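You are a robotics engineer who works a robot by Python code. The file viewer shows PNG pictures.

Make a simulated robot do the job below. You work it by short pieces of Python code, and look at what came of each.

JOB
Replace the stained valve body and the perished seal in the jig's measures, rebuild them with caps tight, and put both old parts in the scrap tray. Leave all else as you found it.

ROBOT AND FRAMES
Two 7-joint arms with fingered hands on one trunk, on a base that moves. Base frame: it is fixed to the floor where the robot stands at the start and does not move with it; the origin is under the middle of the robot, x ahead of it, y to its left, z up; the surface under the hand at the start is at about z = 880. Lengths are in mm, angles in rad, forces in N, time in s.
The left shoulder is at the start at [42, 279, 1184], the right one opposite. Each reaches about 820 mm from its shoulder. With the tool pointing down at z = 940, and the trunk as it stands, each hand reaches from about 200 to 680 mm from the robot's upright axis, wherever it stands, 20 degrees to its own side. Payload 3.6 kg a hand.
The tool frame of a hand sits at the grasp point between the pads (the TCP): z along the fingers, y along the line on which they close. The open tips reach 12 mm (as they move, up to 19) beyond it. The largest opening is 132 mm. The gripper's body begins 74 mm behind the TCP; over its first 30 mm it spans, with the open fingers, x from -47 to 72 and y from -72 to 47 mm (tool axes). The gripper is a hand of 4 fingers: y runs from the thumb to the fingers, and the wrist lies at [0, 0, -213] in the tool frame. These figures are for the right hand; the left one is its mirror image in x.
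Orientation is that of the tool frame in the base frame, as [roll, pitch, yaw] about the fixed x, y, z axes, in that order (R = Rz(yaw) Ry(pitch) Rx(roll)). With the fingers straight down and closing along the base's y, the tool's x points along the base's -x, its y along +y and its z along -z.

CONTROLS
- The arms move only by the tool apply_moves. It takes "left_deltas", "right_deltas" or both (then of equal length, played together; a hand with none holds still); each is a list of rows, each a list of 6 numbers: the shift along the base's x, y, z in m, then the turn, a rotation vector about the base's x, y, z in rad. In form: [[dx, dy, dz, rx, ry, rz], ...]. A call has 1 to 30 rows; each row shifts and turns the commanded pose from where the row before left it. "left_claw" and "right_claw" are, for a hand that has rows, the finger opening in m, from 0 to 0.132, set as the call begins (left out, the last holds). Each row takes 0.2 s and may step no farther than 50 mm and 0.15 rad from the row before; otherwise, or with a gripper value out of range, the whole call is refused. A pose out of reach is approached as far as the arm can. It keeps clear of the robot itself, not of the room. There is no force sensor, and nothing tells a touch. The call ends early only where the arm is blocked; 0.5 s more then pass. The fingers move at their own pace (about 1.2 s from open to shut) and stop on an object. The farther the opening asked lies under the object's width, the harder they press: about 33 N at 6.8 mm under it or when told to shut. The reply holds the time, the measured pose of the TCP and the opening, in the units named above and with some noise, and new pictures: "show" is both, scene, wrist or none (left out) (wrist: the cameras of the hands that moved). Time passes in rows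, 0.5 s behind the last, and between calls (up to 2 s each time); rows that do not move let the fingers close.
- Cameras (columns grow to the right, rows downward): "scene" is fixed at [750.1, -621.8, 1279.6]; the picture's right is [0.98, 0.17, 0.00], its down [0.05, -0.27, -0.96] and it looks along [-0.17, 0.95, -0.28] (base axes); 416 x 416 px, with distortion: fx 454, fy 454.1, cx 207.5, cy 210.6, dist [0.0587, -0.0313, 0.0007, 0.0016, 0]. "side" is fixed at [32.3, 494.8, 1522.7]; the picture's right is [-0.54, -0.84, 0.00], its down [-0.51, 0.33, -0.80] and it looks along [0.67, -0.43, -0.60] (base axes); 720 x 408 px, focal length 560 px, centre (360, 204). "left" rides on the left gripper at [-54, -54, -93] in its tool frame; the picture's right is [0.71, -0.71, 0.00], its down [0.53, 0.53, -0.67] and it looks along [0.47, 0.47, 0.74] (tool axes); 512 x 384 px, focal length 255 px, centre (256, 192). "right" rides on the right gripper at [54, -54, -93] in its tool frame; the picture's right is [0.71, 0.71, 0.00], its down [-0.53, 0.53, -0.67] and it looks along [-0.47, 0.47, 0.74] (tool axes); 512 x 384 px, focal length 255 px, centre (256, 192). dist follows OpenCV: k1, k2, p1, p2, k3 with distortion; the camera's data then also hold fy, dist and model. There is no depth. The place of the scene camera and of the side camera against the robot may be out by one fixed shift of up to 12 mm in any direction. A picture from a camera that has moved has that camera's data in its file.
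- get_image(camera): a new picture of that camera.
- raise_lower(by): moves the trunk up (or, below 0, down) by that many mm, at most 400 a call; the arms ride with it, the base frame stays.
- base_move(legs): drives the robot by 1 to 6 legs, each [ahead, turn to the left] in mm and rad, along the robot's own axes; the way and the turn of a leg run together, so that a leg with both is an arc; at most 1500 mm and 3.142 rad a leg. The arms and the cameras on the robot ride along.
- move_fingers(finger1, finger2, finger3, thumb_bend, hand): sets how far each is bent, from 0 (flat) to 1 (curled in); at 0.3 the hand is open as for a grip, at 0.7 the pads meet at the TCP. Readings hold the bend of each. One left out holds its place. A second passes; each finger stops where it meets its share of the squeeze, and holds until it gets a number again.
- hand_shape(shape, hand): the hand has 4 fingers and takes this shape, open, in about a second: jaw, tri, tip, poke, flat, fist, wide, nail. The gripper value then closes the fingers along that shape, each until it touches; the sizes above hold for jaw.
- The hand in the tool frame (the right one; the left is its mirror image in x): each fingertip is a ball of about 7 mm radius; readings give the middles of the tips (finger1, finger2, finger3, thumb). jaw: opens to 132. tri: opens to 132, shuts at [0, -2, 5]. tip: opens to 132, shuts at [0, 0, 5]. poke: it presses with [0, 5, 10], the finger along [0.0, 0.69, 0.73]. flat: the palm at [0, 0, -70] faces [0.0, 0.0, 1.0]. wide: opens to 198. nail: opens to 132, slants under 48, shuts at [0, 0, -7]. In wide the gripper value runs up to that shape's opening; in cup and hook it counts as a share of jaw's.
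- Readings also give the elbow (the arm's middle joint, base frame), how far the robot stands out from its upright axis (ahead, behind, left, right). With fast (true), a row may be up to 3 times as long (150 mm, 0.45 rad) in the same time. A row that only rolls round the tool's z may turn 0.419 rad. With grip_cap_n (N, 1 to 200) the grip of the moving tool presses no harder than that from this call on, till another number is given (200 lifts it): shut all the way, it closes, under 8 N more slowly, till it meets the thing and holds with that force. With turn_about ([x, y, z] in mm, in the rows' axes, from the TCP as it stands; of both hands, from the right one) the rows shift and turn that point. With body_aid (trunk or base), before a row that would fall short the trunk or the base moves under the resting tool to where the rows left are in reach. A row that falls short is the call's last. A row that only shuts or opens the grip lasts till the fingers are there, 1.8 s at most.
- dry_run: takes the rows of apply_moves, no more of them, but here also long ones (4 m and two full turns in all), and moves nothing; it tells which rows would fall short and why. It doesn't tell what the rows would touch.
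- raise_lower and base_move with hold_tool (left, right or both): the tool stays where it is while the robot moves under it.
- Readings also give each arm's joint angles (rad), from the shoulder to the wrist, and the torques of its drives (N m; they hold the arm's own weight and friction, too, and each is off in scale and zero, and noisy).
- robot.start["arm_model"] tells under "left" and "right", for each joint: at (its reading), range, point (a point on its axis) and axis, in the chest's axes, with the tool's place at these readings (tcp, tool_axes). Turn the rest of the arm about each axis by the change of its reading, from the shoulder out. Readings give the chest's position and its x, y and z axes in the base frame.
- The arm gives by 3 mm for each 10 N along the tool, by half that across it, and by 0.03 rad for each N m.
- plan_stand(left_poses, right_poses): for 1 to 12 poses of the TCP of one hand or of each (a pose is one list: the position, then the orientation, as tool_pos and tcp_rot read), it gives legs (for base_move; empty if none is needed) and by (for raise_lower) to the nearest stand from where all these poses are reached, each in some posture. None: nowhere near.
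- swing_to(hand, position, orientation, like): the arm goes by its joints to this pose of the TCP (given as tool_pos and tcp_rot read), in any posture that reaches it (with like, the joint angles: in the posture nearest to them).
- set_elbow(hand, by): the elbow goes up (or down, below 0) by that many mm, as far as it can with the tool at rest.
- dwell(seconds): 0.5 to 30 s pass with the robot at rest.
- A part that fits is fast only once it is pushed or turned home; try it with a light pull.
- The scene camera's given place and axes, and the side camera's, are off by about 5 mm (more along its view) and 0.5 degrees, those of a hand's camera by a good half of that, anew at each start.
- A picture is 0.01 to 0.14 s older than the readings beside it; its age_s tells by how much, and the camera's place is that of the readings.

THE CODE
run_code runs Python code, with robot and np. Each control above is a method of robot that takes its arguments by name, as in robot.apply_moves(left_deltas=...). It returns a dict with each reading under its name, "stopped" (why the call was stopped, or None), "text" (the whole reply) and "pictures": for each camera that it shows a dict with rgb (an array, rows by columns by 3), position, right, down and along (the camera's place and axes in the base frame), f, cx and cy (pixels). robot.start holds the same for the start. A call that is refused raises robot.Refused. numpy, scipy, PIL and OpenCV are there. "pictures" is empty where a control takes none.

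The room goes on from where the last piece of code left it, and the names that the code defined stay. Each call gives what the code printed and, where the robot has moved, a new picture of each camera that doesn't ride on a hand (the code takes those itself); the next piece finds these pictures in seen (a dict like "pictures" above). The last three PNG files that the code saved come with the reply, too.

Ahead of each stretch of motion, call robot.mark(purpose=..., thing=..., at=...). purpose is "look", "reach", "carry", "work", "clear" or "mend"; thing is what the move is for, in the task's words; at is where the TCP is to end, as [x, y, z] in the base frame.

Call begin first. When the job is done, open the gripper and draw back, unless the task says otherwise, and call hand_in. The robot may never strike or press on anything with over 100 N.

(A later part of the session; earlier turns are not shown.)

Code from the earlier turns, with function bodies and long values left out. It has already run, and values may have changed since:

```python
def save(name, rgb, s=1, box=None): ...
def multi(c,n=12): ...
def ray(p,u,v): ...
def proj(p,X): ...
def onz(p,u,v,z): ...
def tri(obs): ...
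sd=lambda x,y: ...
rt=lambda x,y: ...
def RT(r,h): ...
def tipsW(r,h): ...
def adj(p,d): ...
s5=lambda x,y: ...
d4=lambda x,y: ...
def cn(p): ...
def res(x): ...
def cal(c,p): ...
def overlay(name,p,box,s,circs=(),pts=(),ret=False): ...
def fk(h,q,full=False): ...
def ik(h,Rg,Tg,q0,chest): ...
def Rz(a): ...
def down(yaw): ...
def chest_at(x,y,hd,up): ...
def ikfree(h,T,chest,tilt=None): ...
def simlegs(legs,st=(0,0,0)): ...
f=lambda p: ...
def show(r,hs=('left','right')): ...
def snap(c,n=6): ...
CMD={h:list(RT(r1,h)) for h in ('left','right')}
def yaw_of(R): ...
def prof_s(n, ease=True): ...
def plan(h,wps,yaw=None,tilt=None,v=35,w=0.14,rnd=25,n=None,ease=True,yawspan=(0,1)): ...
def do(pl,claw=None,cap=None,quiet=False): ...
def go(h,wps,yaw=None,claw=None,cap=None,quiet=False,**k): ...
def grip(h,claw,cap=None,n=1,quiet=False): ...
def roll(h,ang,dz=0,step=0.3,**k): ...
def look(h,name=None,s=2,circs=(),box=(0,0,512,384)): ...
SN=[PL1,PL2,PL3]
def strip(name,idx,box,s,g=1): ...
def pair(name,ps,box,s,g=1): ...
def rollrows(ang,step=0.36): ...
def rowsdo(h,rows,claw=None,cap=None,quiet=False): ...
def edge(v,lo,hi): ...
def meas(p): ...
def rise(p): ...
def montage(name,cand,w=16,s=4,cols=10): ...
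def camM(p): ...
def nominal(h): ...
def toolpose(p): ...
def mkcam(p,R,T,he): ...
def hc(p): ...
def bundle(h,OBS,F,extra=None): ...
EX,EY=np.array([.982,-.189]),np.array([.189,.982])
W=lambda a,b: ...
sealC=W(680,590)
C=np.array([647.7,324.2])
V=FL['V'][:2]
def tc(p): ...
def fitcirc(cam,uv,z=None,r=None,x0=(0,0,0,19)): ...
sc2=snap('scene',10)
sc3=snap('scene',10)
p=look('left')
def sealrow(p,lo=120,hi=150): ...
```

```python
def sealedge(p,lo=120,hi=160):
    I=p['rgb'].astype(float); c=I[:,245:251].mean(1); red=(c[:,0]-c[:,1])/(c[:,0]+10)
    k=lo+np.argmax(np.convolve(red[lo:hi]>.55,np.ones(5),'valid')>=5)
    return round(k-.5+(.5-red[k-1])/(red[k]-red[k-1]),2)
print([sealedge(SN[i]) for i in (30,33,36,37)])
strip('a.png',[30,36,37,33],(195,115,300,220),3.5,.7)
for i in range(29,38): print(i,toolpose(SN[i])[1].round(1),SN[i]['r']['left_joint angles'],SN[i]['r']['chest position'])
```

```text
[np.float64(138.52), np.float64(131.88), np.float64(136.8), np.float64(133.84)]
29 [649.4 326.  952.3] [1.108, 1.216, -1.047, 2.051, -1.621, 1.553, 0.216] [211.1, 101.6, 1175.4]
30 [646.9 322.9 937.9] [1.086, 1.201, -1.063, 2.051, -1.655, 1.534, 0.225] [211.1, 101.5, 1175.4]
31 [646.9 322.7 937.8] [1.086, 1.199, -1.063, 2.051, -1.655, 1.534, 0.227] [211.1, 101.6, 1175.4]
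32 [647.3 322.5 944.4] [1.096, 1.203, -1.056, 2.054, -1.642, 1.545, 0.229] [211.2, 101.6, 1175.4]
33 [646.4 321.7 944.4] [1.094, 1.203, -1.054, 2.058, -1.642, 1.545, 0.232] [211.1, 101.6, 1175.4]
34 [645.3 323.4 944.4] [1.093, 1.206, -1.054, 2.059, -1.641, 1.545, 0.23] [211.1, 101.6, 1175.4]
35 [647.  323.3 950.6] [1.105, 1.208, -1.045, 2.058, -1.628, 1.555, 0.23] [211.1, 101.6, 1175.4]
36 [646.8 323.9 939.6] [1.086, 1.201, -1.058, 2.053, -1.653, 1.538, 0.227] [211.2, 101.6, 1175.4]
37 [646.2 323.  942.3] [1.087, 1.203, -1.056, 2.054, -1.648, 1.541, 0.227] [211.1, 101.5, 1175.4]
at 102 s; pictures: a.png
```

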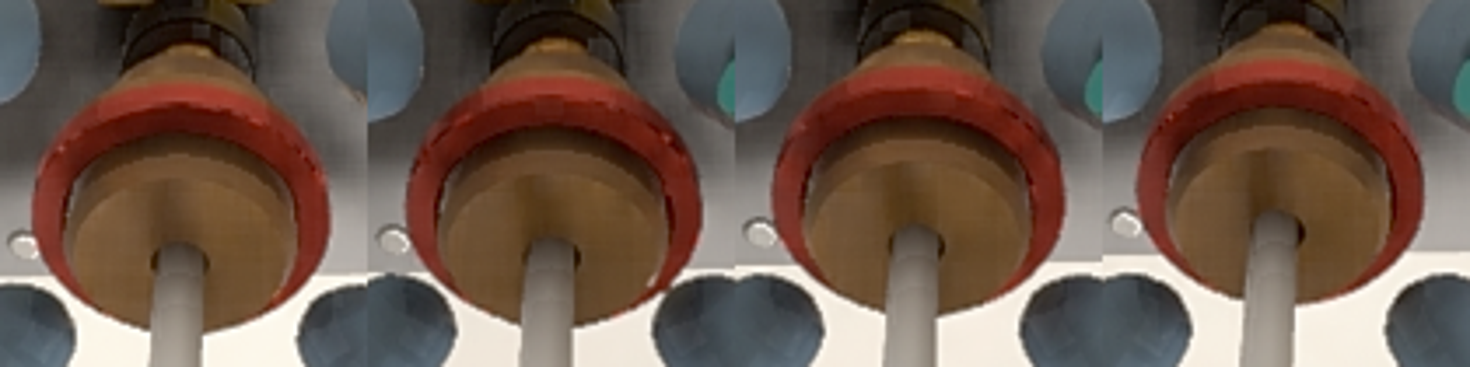

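```python
r=go('left',[[647.8,324.9,939.4]],n=1,quiet=True); p=look('left'); print(toolpose(p)[1],sealedge(p))
if 133.9<sealedge(p)<137:
    r=grip('left',25,cap=5); look('left')
    robot.mark(purpose='carry',thing='red seal',at=[*sealC,893])
    r=rowsdo('left',[[0,0,.003,0,0,0]]*2); look('left')
    strip('a.png',[38,39,40],(180,70,320,290),3.5,.7)
    sc3=snap('scene',10)
    pair('b.png',[sc2,sc3],(215,195,270,265),12,.7)
```

```text
snap 38
[647.96931888 324.60979689 941.1312117 ] 135.46
left t 103.8 rows 1 pos [648.2 324.6 941.6] err [ 0.4 -0.3  2.2] rot err [ 0.001  0.002 -0.002] yaw 0.58 open 38.1
   q [ 1.09  1.2  -1.06  2.05 -1.65  1.54  0.22] tq [10.07, 5.26, 5.05, 0.21, 0.04, -0.03, -0.17]
   tips [[-24.4, -0.2, 4.1], [0.4, 23.8, 3.8], [24.2, 0.7, 5.3], [0.4, -24.0, 5.6]] mid [648.  324.6 936.9]
snap 39
left t 104.5 rows 2 pos [646.4 323.5 946.6] err [-1.4 -1.4  1.2] rot err [-0.001  0.001 -0.002] yaw 0.58 open 38.2
   q [ 1.1   1.21 -1.05  2.06 -1.64  1.55  0.23] tq [10.6, 5.76, 5.19, 0.26, 0.09, 0.0, -0.15]
   tips [[-24.4, -0.2, 4.1], [0.4, 23.8, 3.8], [24.2, 0.7, 5.3], [0.4, -24.0, 5.6]] mid [646.2 323.5 941.9]
snap 40
at 105 s; pictures: scene, side, a.png, b.png
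```

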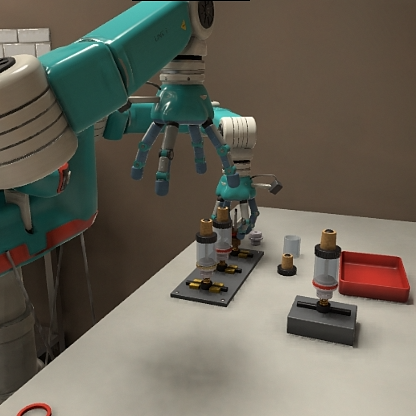

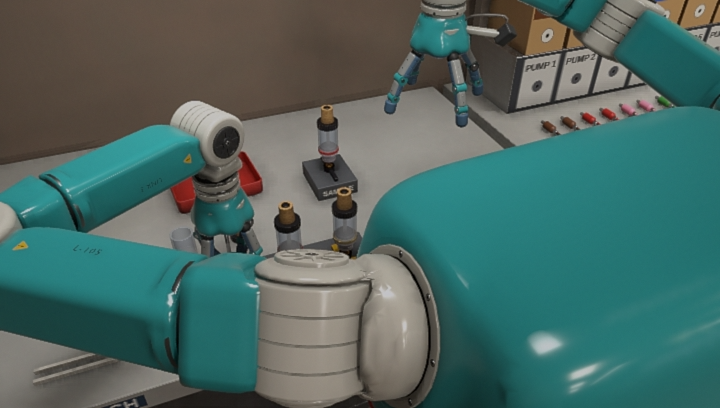

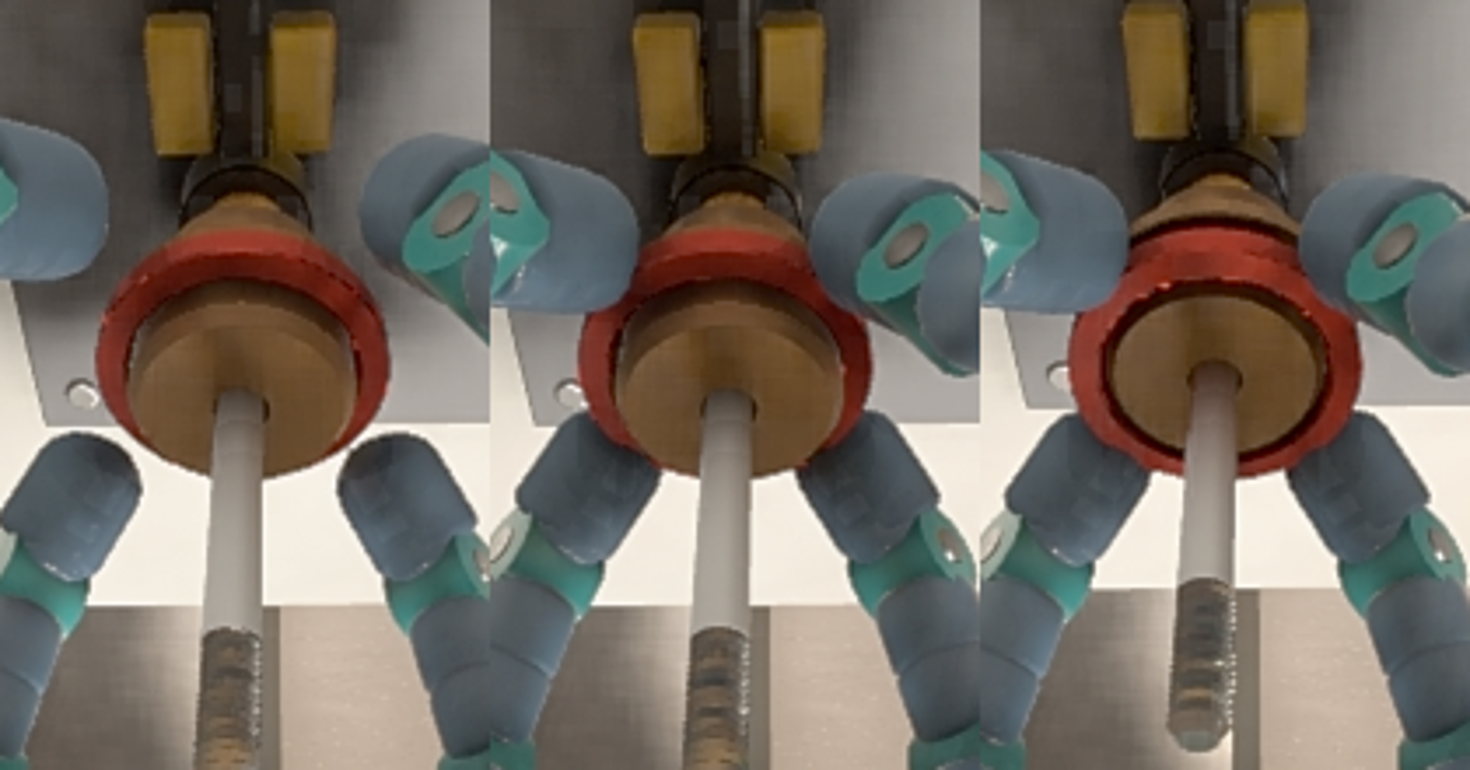

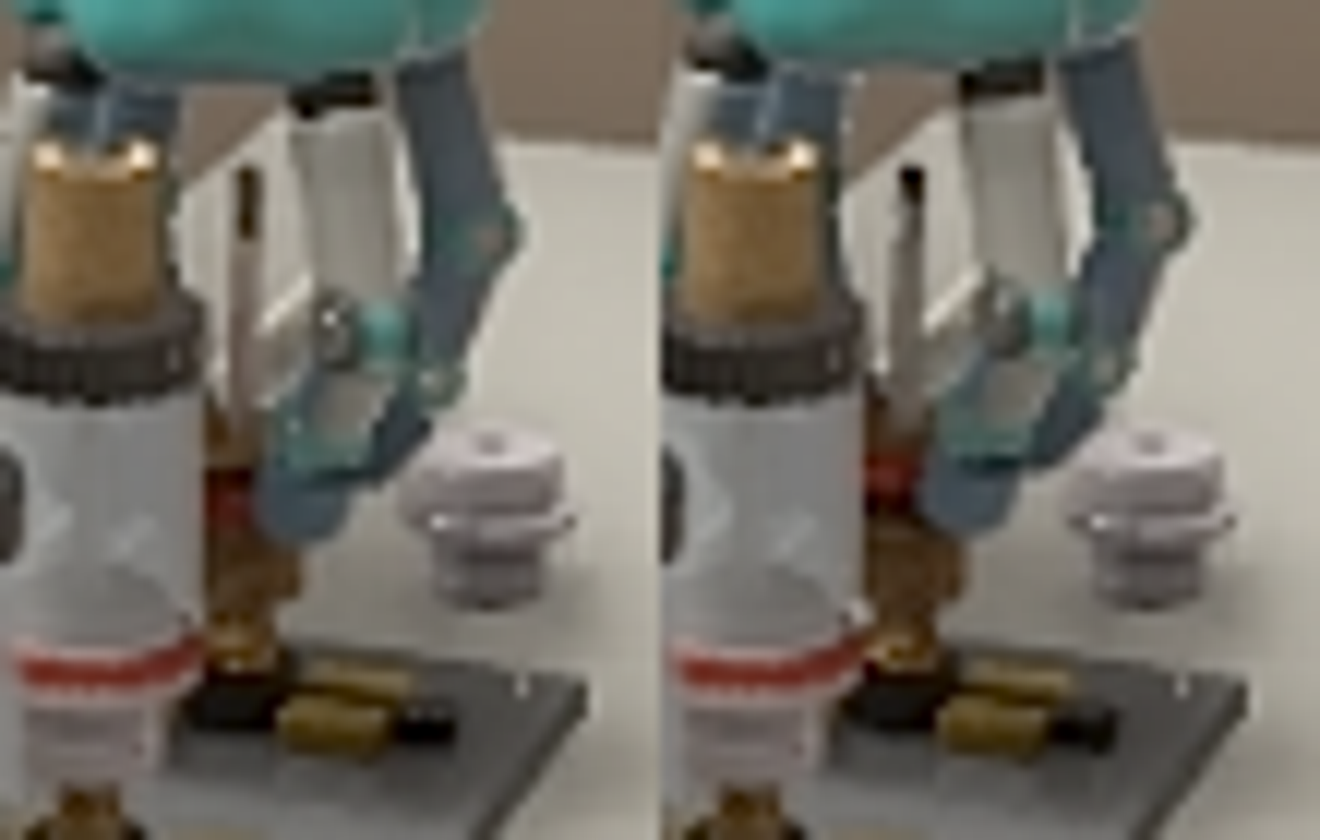

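```python
robot.mark(purpose='carry',thing='red seal, on to the new valve body',at=[*V,909])
T=CMD['left'][1]; v=V+[.5,1.0]
r=go('left',[[T[0],T[1],1032],[*v,1032],[*v,926]],rnd=18,v=28); p=look('left')
print(toolpose(p)[1])
overlay('a.png',tc(p),(190,100,310,220),9,[(0,0,-3.6,19.5),(0,0,-8.9,19.5),(0,0,-3.6,15.5),(0,0,909.3-toolpose(p)[1][2],3.5,(255,255,0)),(0,0,909.3-toolpose(p)[1][2],13.5,(255,255,0))])
sc=snap('scene',10)
overlay('b.png',cal('scene',sc),(205,185,320,285),9)
```

```text
left t 107.7 rows 14 pos [686.6 422.9 928.1] err [-0.8 -1.2  2.1] rot err [ 0.001  0.002 -0.002] yaw 0.58 open 38.6
   q [ 1.    1.39 -1.04  1.88 -1.6   1.44 -0.12] tq [9.23, 6.7, 5.2, -0.01, 0.0, -0.11, -0.15]
   tips [[-24.4, -0.2, 4.1], [0.4, 23.8, 3.8], [23.7, 0.7, 4.1], [0.4, -24.0, 5.6]] mid [686.5 423.  923.7]
snap 41
[686.27530837 422.81614217 928.13700856]
at 108 s; pictures: scene, side, a.png, b.png
```

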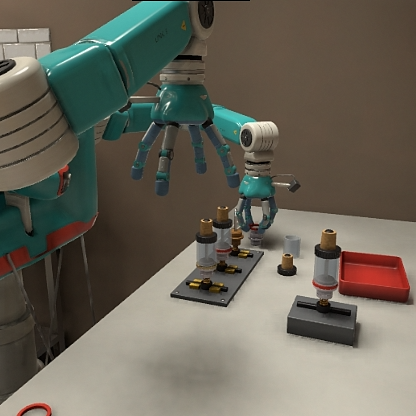

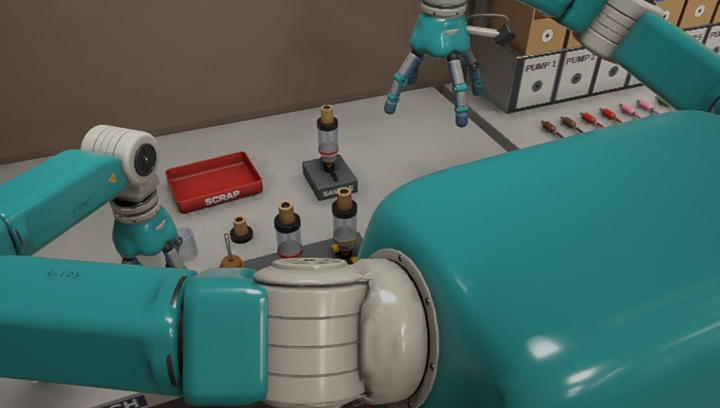

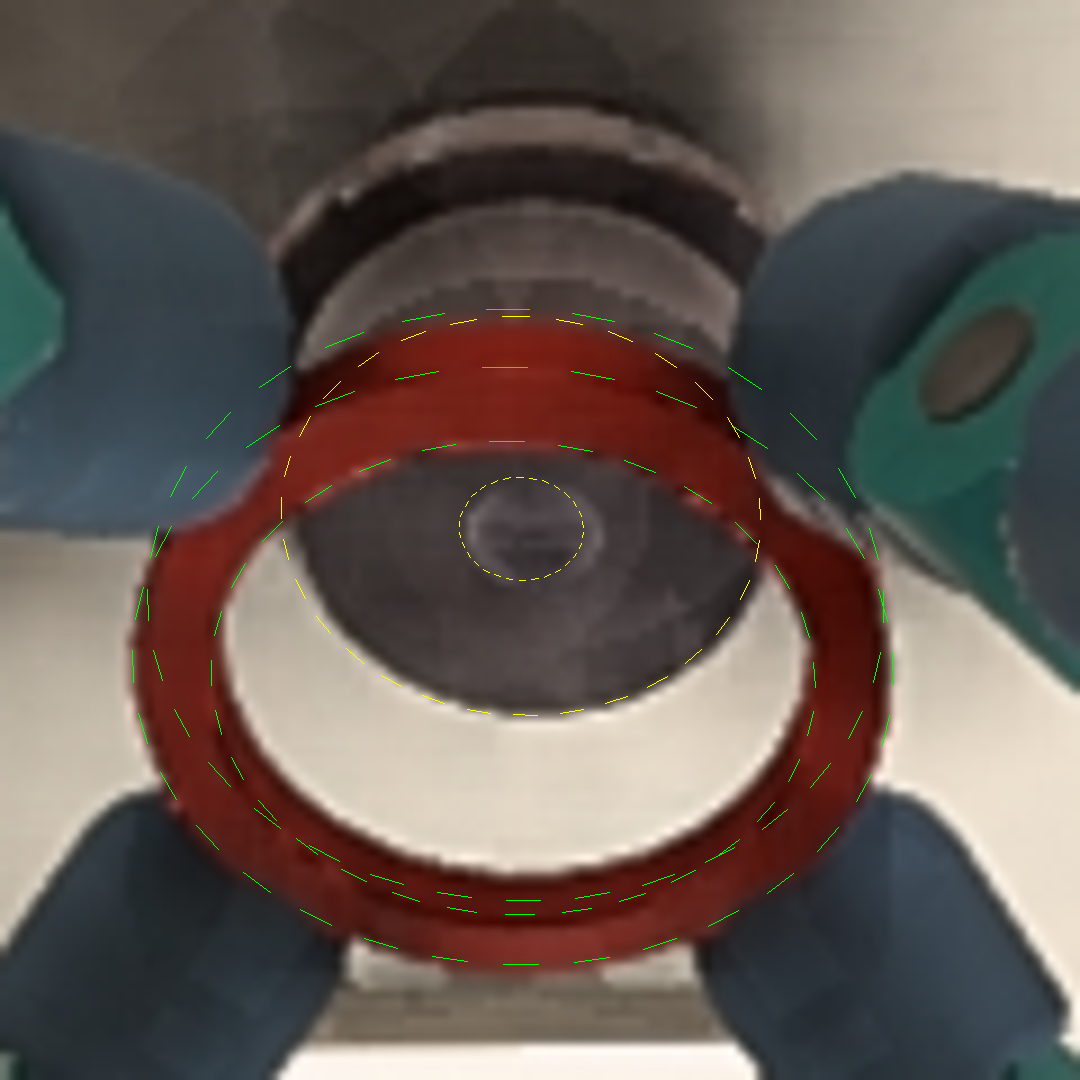

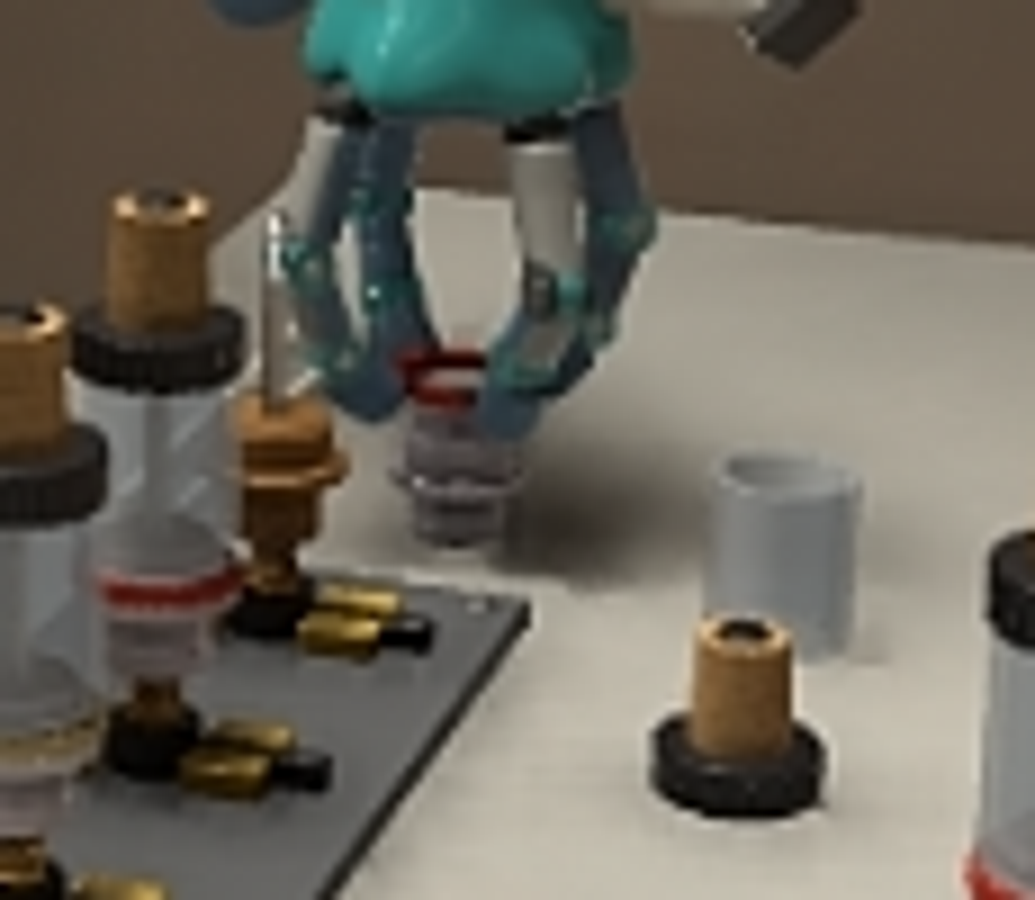

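```python
T=CMD['left'][1]; v=T[:2]-0.6*EY
r=go('left',[[*v,907.3]],v=6); p=look('left'); print(toolpose(p)[1])
r=grip('left',50,quiet=True); p=look('left')
strip('a.png',[42,43],(190,100,310,220),6,.7)
sc=snap('scene',10)
overlay('b.png',cal('scene',sc),(205,185,320,285),9)
```

```text
left t 109.1 rows 5 pos [686.8 422.5 909.1] err [-0.4 -1.   1.8] rot err [-0.001  0.001 -0.002] yaw 0.58 open 39.6
   q [ 0.97  1.37 -1.06  1.87 -1.63  1.41 -0.12] tq [10.25, 6.5, 5.21, -0.13, 0.0, 0.02, -0.25]
   tips [[-24.4, -0.2, 4.1], [0.4, 23.8, 3.8], [23.7, 0.7, 4.1], [-0.7, -23.6, 2.8]] mid [686.9 422.8 905.4]
snap 42
[686.83125043 423.3741042  909.28649488]
snap 43
at 110 s; pictures: scene, side, a.png, b.png
```

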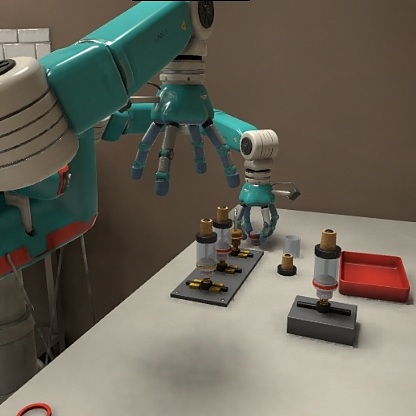

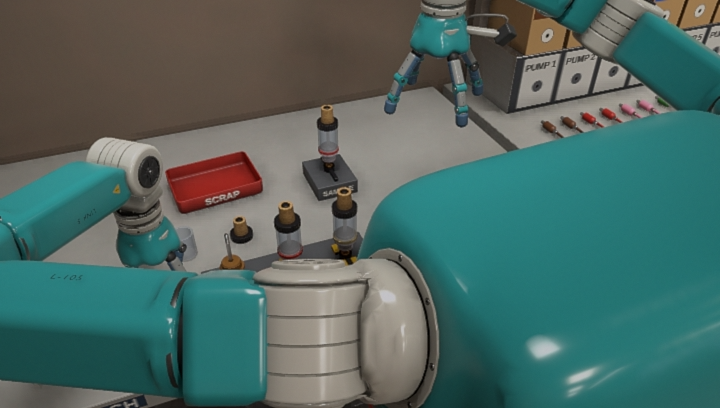

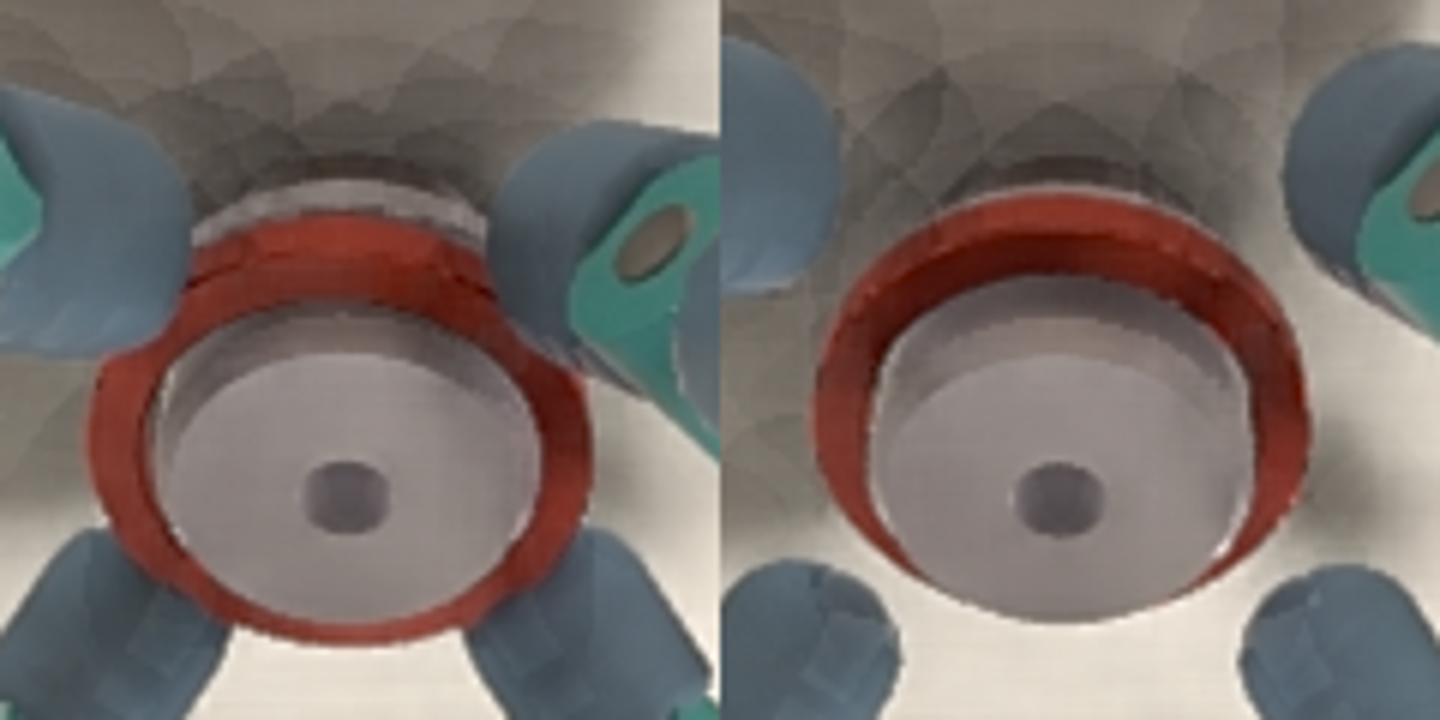

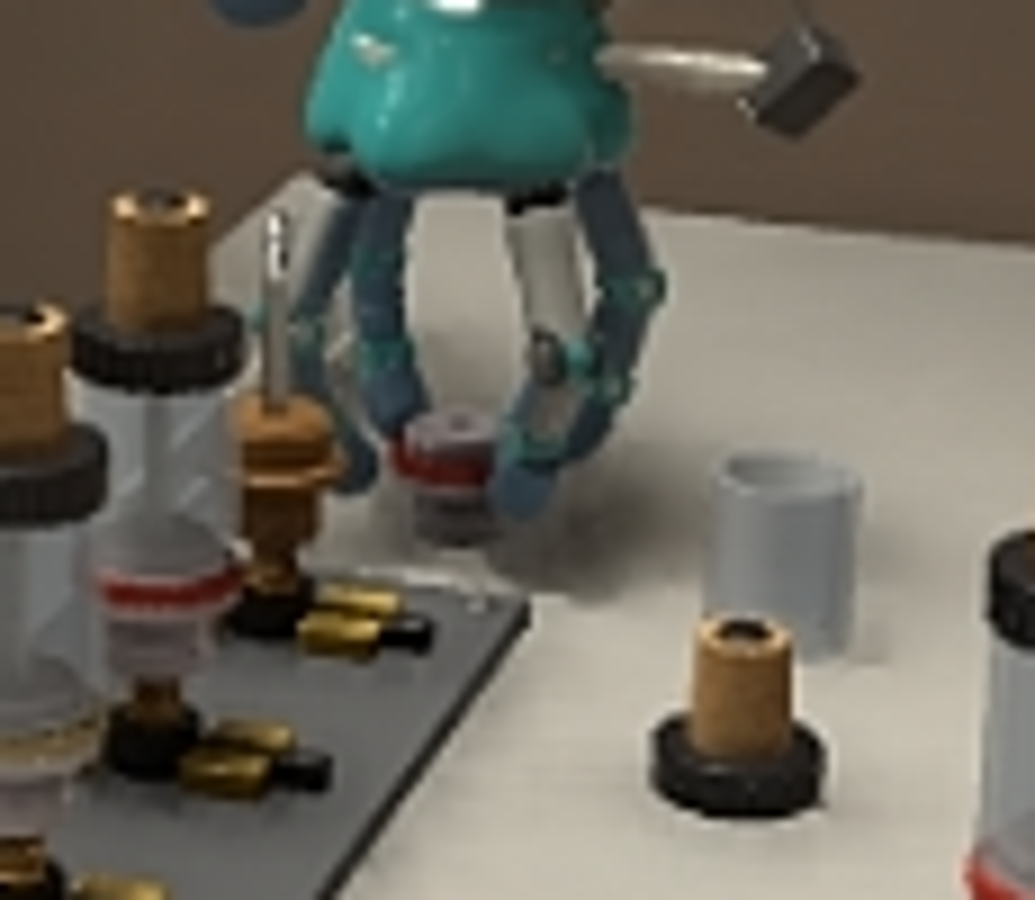

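```python
robot.mark(purpose='reach',thing='stained valve body',at=[*C,936])
T=CMD['left'][1]; c=np.array([648.0,324.9])
r=go('left',[[T[0],T[1],1030],[*c,1030],[*c,933.8]],rnd=18,v=32); p=look('left'); print(toolpose(p)[1])
r=grip('left',22,cap=6); look('left')
robot.mark(purpose='carry',thing='stained valve body, to the scrap tray',at=[895,290,905])
r=go('left',[[*c,965]],v=10); look('left')
strip('a.png',[44,45,46],(180,50,320,290),3.5,.7)
sc2=snap('scene',10)
pair('b.png',[sc,sc2],(215,195,270,265),12,.7)
```

```text
left t 113.4 rows 13 pos [647.4 322.3 932.5] err [-0.6 -2.6 -1.3] rot err [ 0.001  0.002 -0.002] yaw 0.58 open 49.4
   q [ 1.09  1.2  -1.07  2.05 -1.66  1.53  0.23] tq [10.06, 5.85, 4.92, 0.4, 0.02, -0.11, -0.14]
   tips [[-30.8, 0.1, 5.6], [0.5, 31.4, 4.6], [32.4, 0.2, 4.6], [-0.3, -31.5, 5.0]] mid [647.  322.1 927.6]
snap 44
[647.03162613 322.15715851 933.00287604]
left t 114.7 rows 1 pos [647.4 322.5 932.7] err [-0.6 -2.4 -1.1] rot err [ 0.001  0.002 -0.002] yaw 0.58 open 25.7
   q [ 1.09  1.2  -1.07  2.05 -1.66  1.53  0.23] tq [10.72, 5.3, 5.1, 0.28, 0.19, -0.01, -0.2]
   tips [[-17.8, 0.0, 4.2], [0.3, 17.8, 3.6], [17.4, 0.7, 2.8], [-0.3, -16.9, 3.7]] mid [647.3 322.9 929.1]
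snap 45
left t 116.2 rows 5 pos [648.  323.8 967. ] err [ 0.  -1.1  2. ] rot err [ 0.001  0.002 -0.002] yaw 0.58 open 26.3
   q [ 1.14  1.23 -1.03  2.06 -1.59  1.58  0.23] tq [10.7, 5.45, 4.92, -0.06, 0.08, 0.04, -0.22]
   tips [[-17.0, -0.4, 3.9], [0.3, 17.8, 3.6], [15.3, -0.4, 2.7], [-0.3, -16.9, 3.7]] mid [648.3 324.1 963.5]
snap 46
at 116 s; pictures: scene, side, a.png, b.png
```

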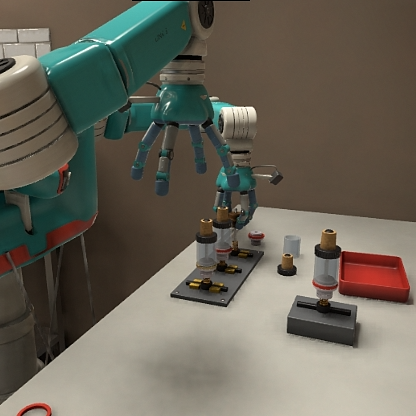

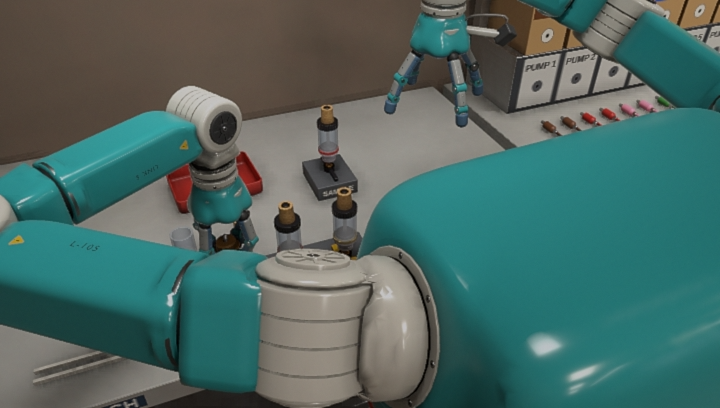

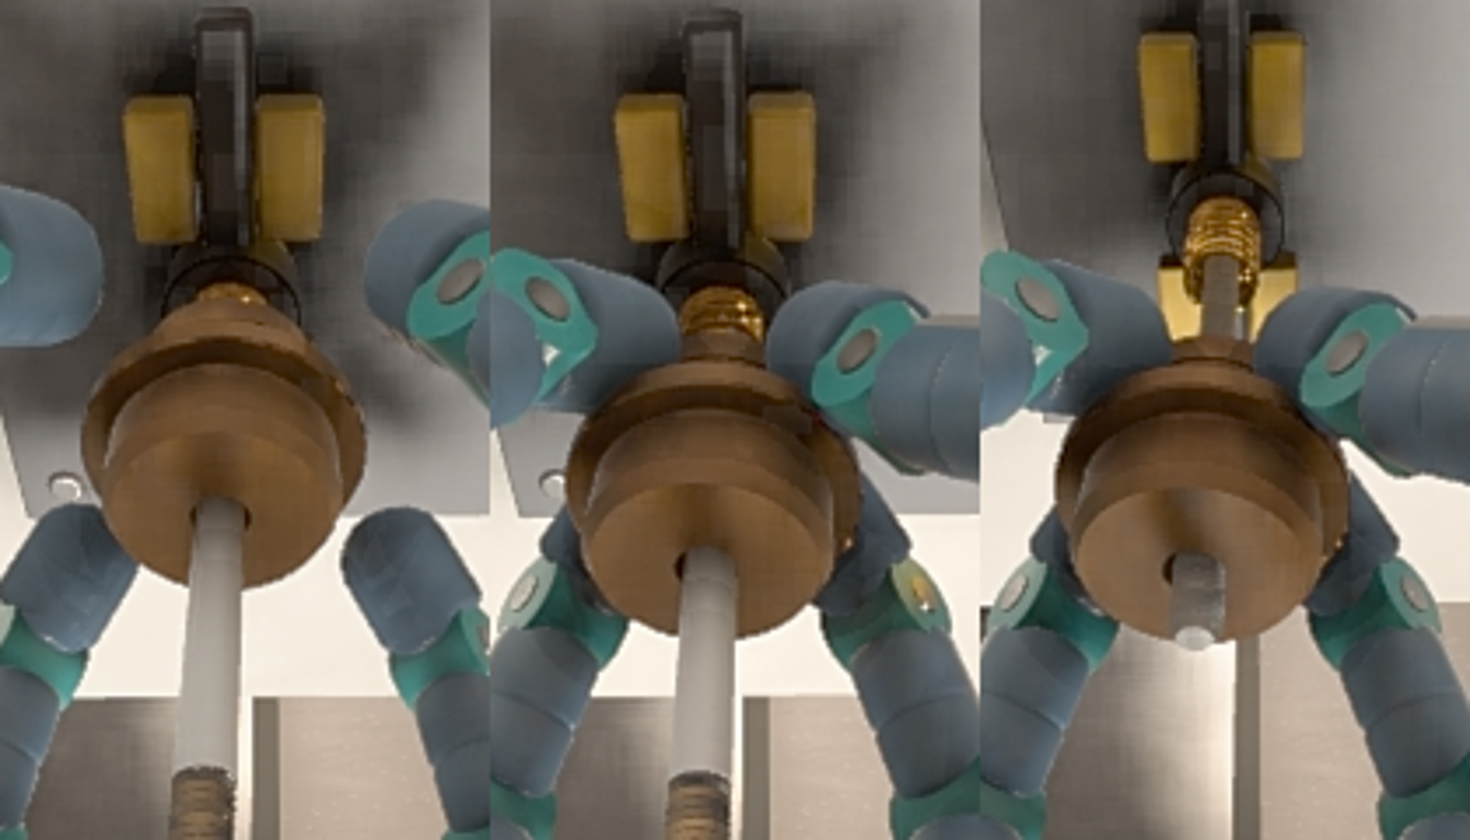

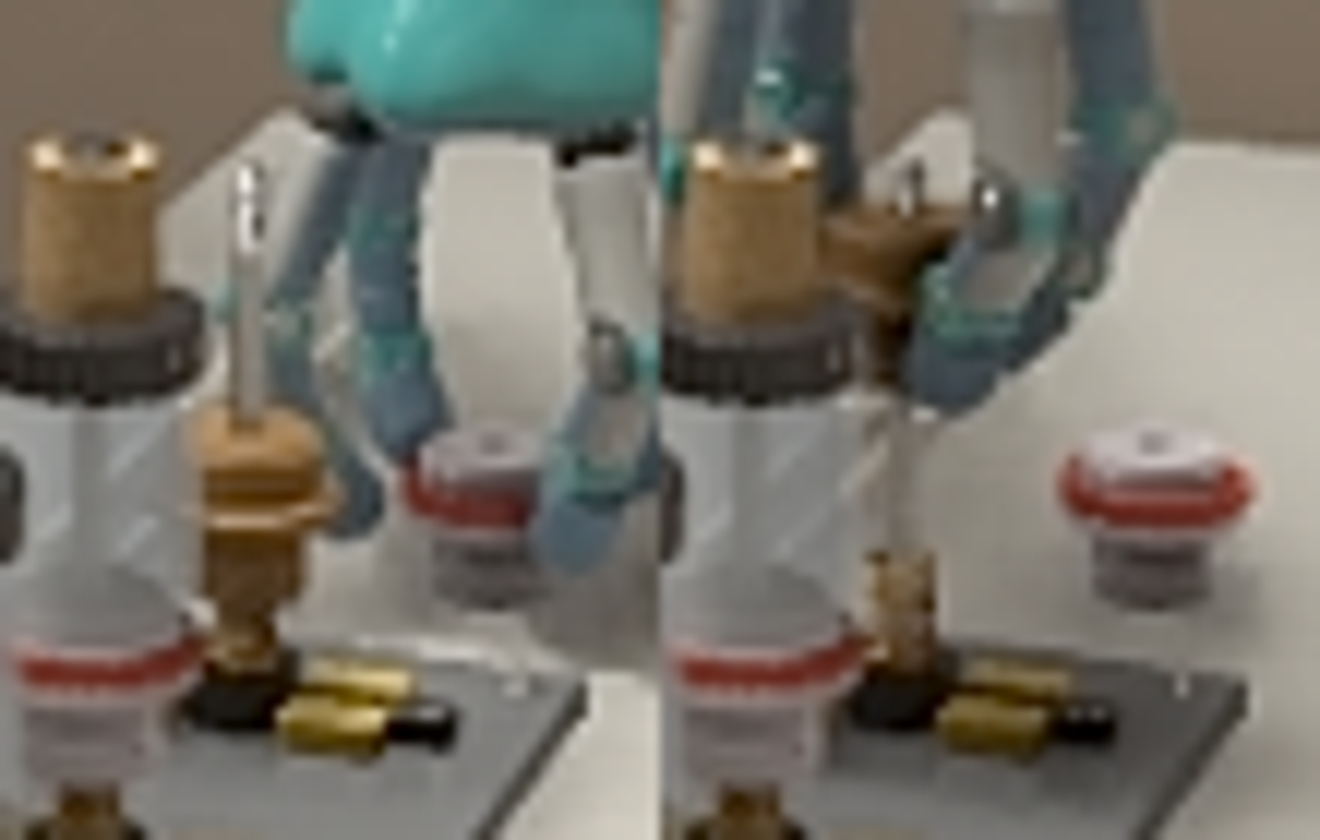

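```python
sd_=cal('side',snap('side',8)); sc_=cal('scene',sc2)
save('a.png',sd_['rgb'],8,(155,140,275,220)); save('b.png',sc_['rgb'],10,(330,240,416,310))
tray=np.array([930,277.])
for th in (.25,.3,.35):
    rows,end=plan('left',[[*CMD['left'][1][:2],1035],[*tray,1000],[*tray,897]],tilt=th*np.array([-.15,-.99,0]),rnd=40,yawspan=(.2,.8))
    print(th,len(rows),robot.dry_run(left_deltas=rows)['text'])
```

```text
0.25 16 every row is in reach
left fingertips at the last pose, as now bent (base frame): [[944.0, 286.0, 898.0], [921.0, 291.0, 892.0], [917.0, 268.0, 893.0], [939.0, 262.0, 897.0]]
0.3 16 every row is in reach
left fingertips at the last pose, as now bent (base frame): [[944.0, 286.0, 898.0], [921.0, 291.0, 891.0], [918.0, 268.0, 892.0], [939.0, 262.0, 898.0]]
0.35 16 every row is in reach
left fingertips at the last pose, as now bent (base frame): [[944.0, 286.0, 899.0], [922.0, 291.0, 891.0], [918.0, 267.0, 891.0], [939.0, 262.0, 899.0]]
at 116 s; pictures: scene, side, a.png, b.png
```

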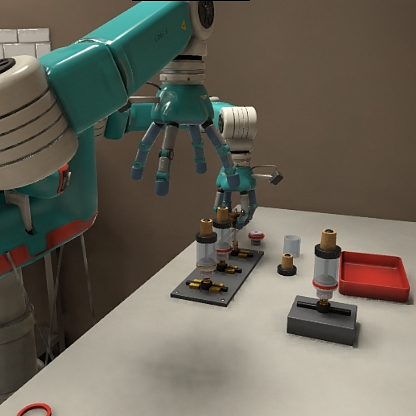

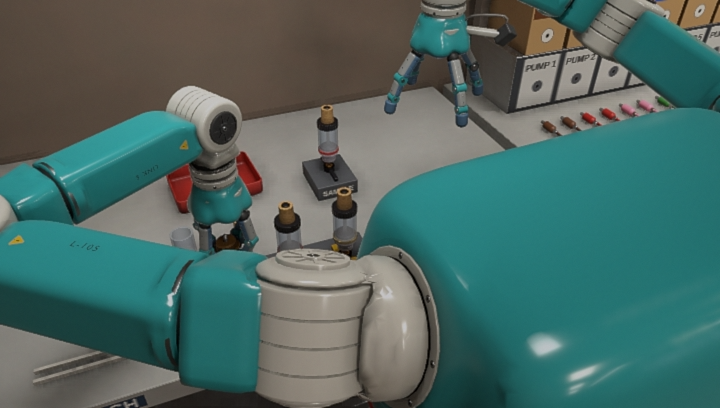

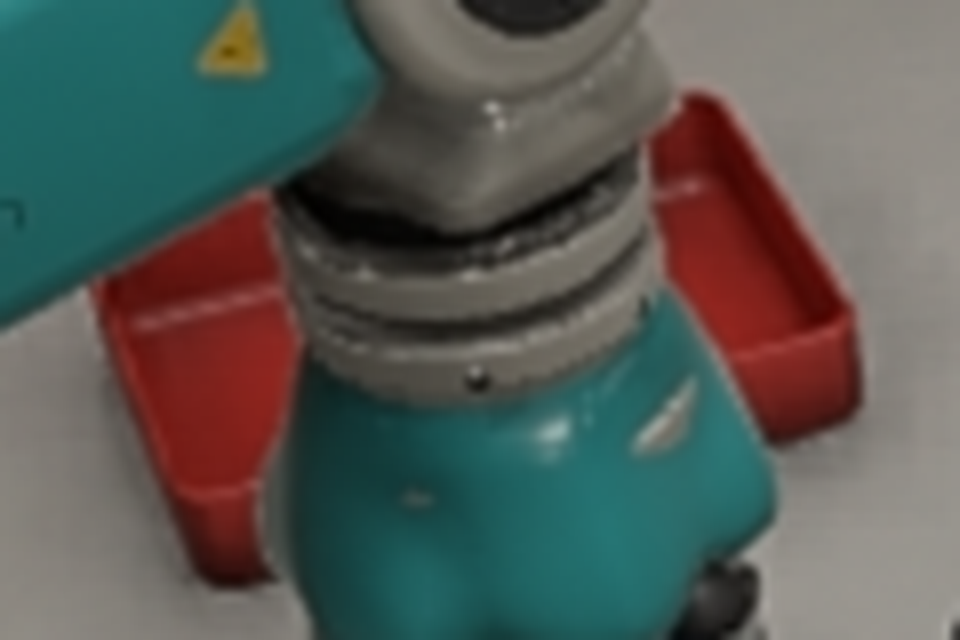

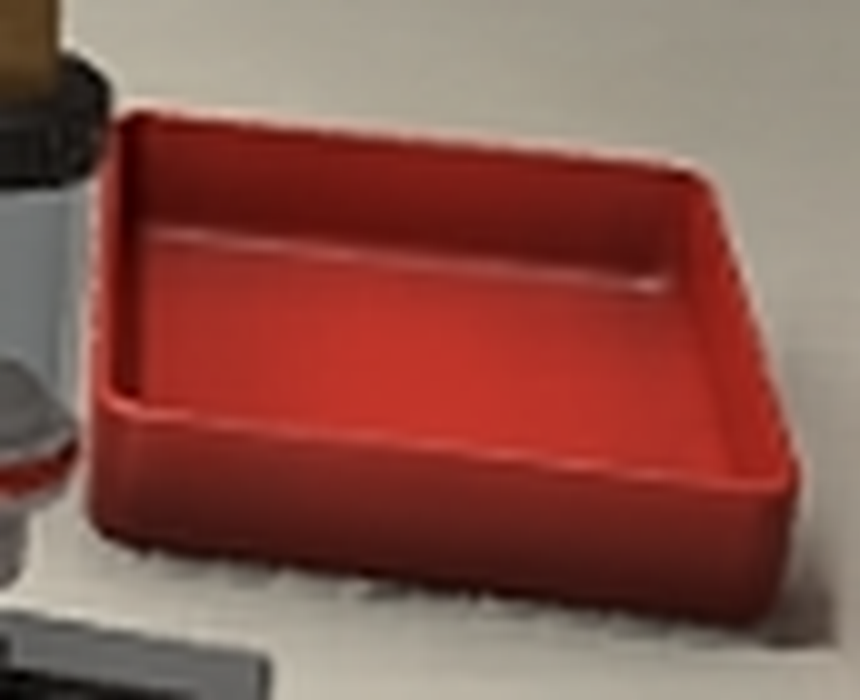

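```python
TC=[]
for a,b in [((97,405),(858,315)),((805,492),(710,88)),((708,170),(85,285)),((122,108),(178,500))]:
    X,e=tri([(sc_,330+a[0]/10,240+a[1]/10),(sd_,155+b[0]/8,140+b[1]/8)]);TC.append(X);print(X,e,(X[:2]@EX).round(),(X[:2]@EY).round())
TC=np.array(TC);print(TC.mean(0))
```

```text
[859.8 179.6 910.2] [0.8, 0.8] 810.0 339.0
[978.  167.7 908.3] [1.2, 1.2] 929.0 350.0
[993.3 326.9 902.5] [6.2, 6.2] 914.0 509.0
[879.3 337.  908.4] [0.7, 0.7] 800.0 497.0
[927.6  252.8  907.35]
at 116 s; pictures: none, as the robot has not moved
```

```python
tray=np.array([930,280.]); TILT=.28*np.array([-.15,-.99,0])
robot.mark(purpose='carry',thing='stained valve body, to the scrap tray',at=[*tray,901])
T=CMD['left'][1]
r=go('left',[[T[0],T[1],1018]],v=12,quiet=True); look('left')
sc3=snap('scene',10); pair('b.png',[sc2,sc3],(215,195,270,265),12,.7)
meas(sc3)
```

```text
snap 47
cap 218.12 seal nan bar [95. 78. 43. 47. 45. 24. 33.  2.  0. 25. 45. 50. 53. 61.]
at 118 s; pictures: scene, side, b.png
```

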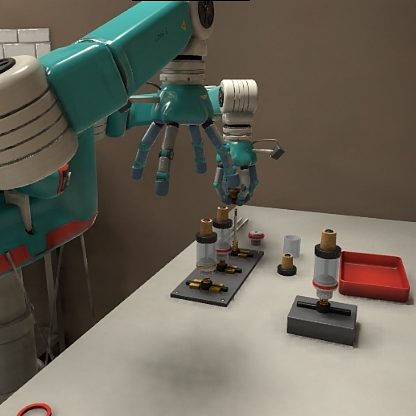

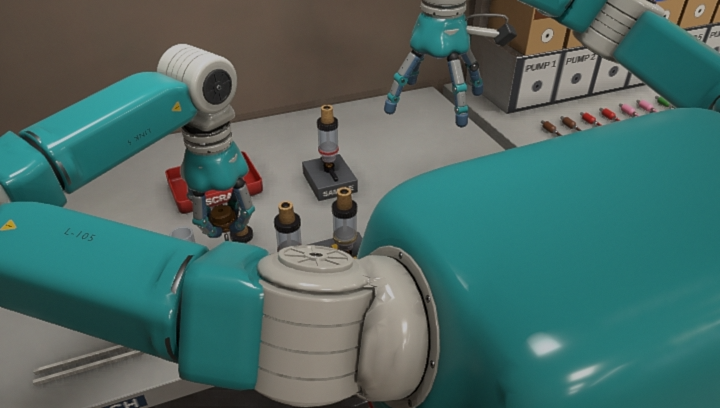

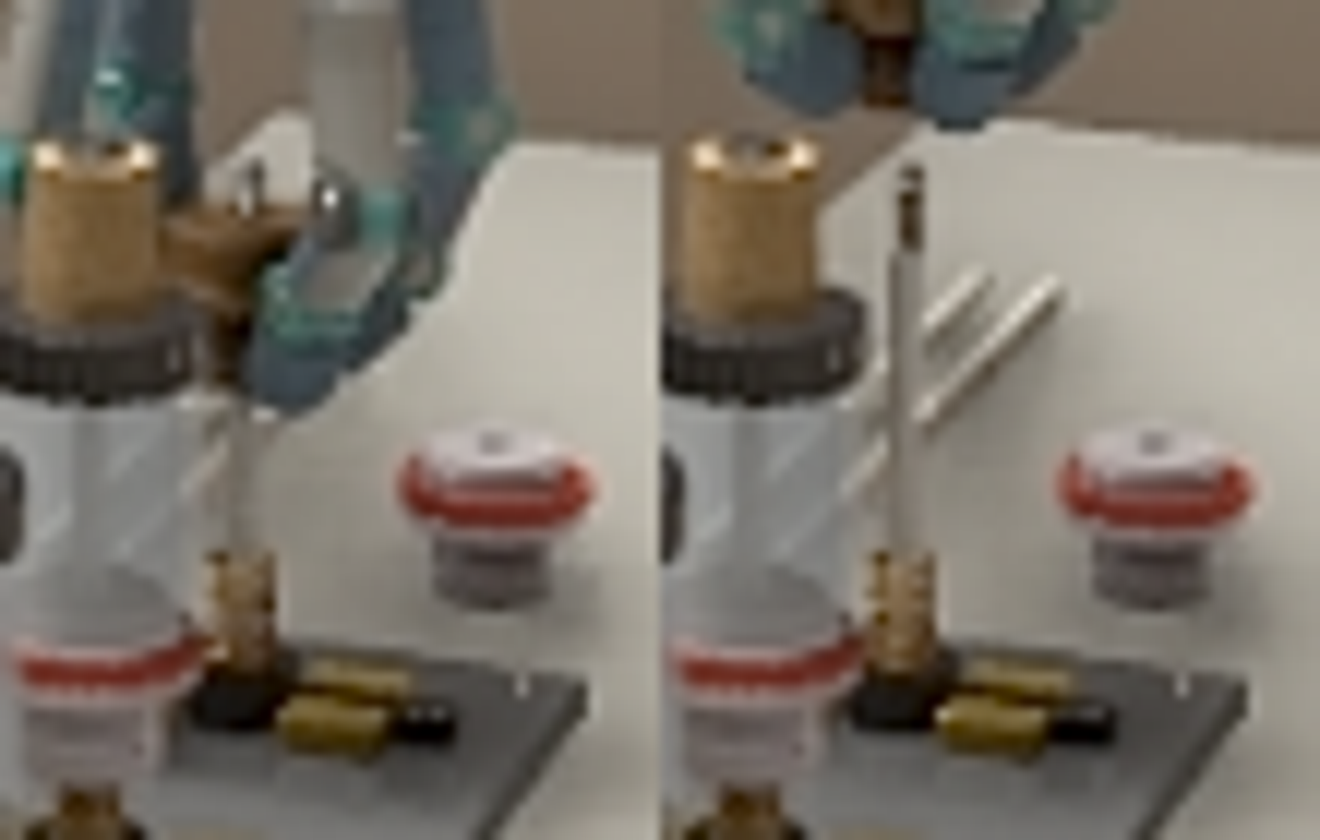

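```python
r=go('left',[[*tray,995],[*tray,912]],tilt=TILT,rnd=50,yawspan=(0.05,.75),v=38)
r=go('left',[[*tray,901]],tilt=TILT,v=6); look('left')
r=grip('left',44); look('left')
strip('a.png',[48,49],(130,60,380,330),2.8)
sc3=snap('scene',10); save('b.png',sc3['rgb'],8,(320,200,416,310))
```

```text
left t 121.0 rows 13 pos [927.5 278.3 913. ] err [-2.5 -1.7  1. ] rot err [ 0.002  0.001 -0.002] yaw 0.58 open 26.1
   q [ 1.34  0.56 -1.11  0.64 -1.83  1.24 -0.51] tq [16.85, 5.28, 2.94, 1.06, 0.02, -0.27, -0.16]
   tips [[-17.0, -0.4, 3.9], [0.6, 16.8, 4.0], [15.3, -0.4, 2.7], [-0.3, -16.9, 3.7]] mid [928.9 278.2 909.7]
left t 121.9 rows 2 pos [929.3 277.9 903.2] err [-0.7 -2.1  2.2] rot err [ 0.002  0.001 -0.002] yaw 0.58 open 26.0
   q [ 1.33  0.54 -1.12  0.61 -1.84  1.22 -0.51] tq [16.71, 5.6, 2.72, 0.96, -0.01, -0.22, -0.14]
   tips [[-17.0, -0.4, 3.9], [0.6, 16.8, 4.0], [15.3, -0.4, 2.7], [-0.3, -16.9, 3.7]] mid [930.7 277.8 899.9]
snap 48
left t 123.0 rows 1 pos [929.2 277.9 903.3] err [-0.8 -2.1  2.3] rot err [ 0.002  0.001 -0.002] yaw 0.58 open 42.7
   q [ 1.33  0.54 -1.12  0.61 -1.84  1.22 -0.51] tq [16.42, 5.37, 2.72, 0.6, 0.04, -0.19, -0.19]
   tips [[-27.9, 0.2, 4.5], [0.4, 28.4, 4.7], [28.3, 0.3, 5.0], [-0.1, -27.6, 5.1]] mid [930.2 277.9 898.6]
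snap 49
at 123 s; pictures: scene, side, a.png, b.png
```

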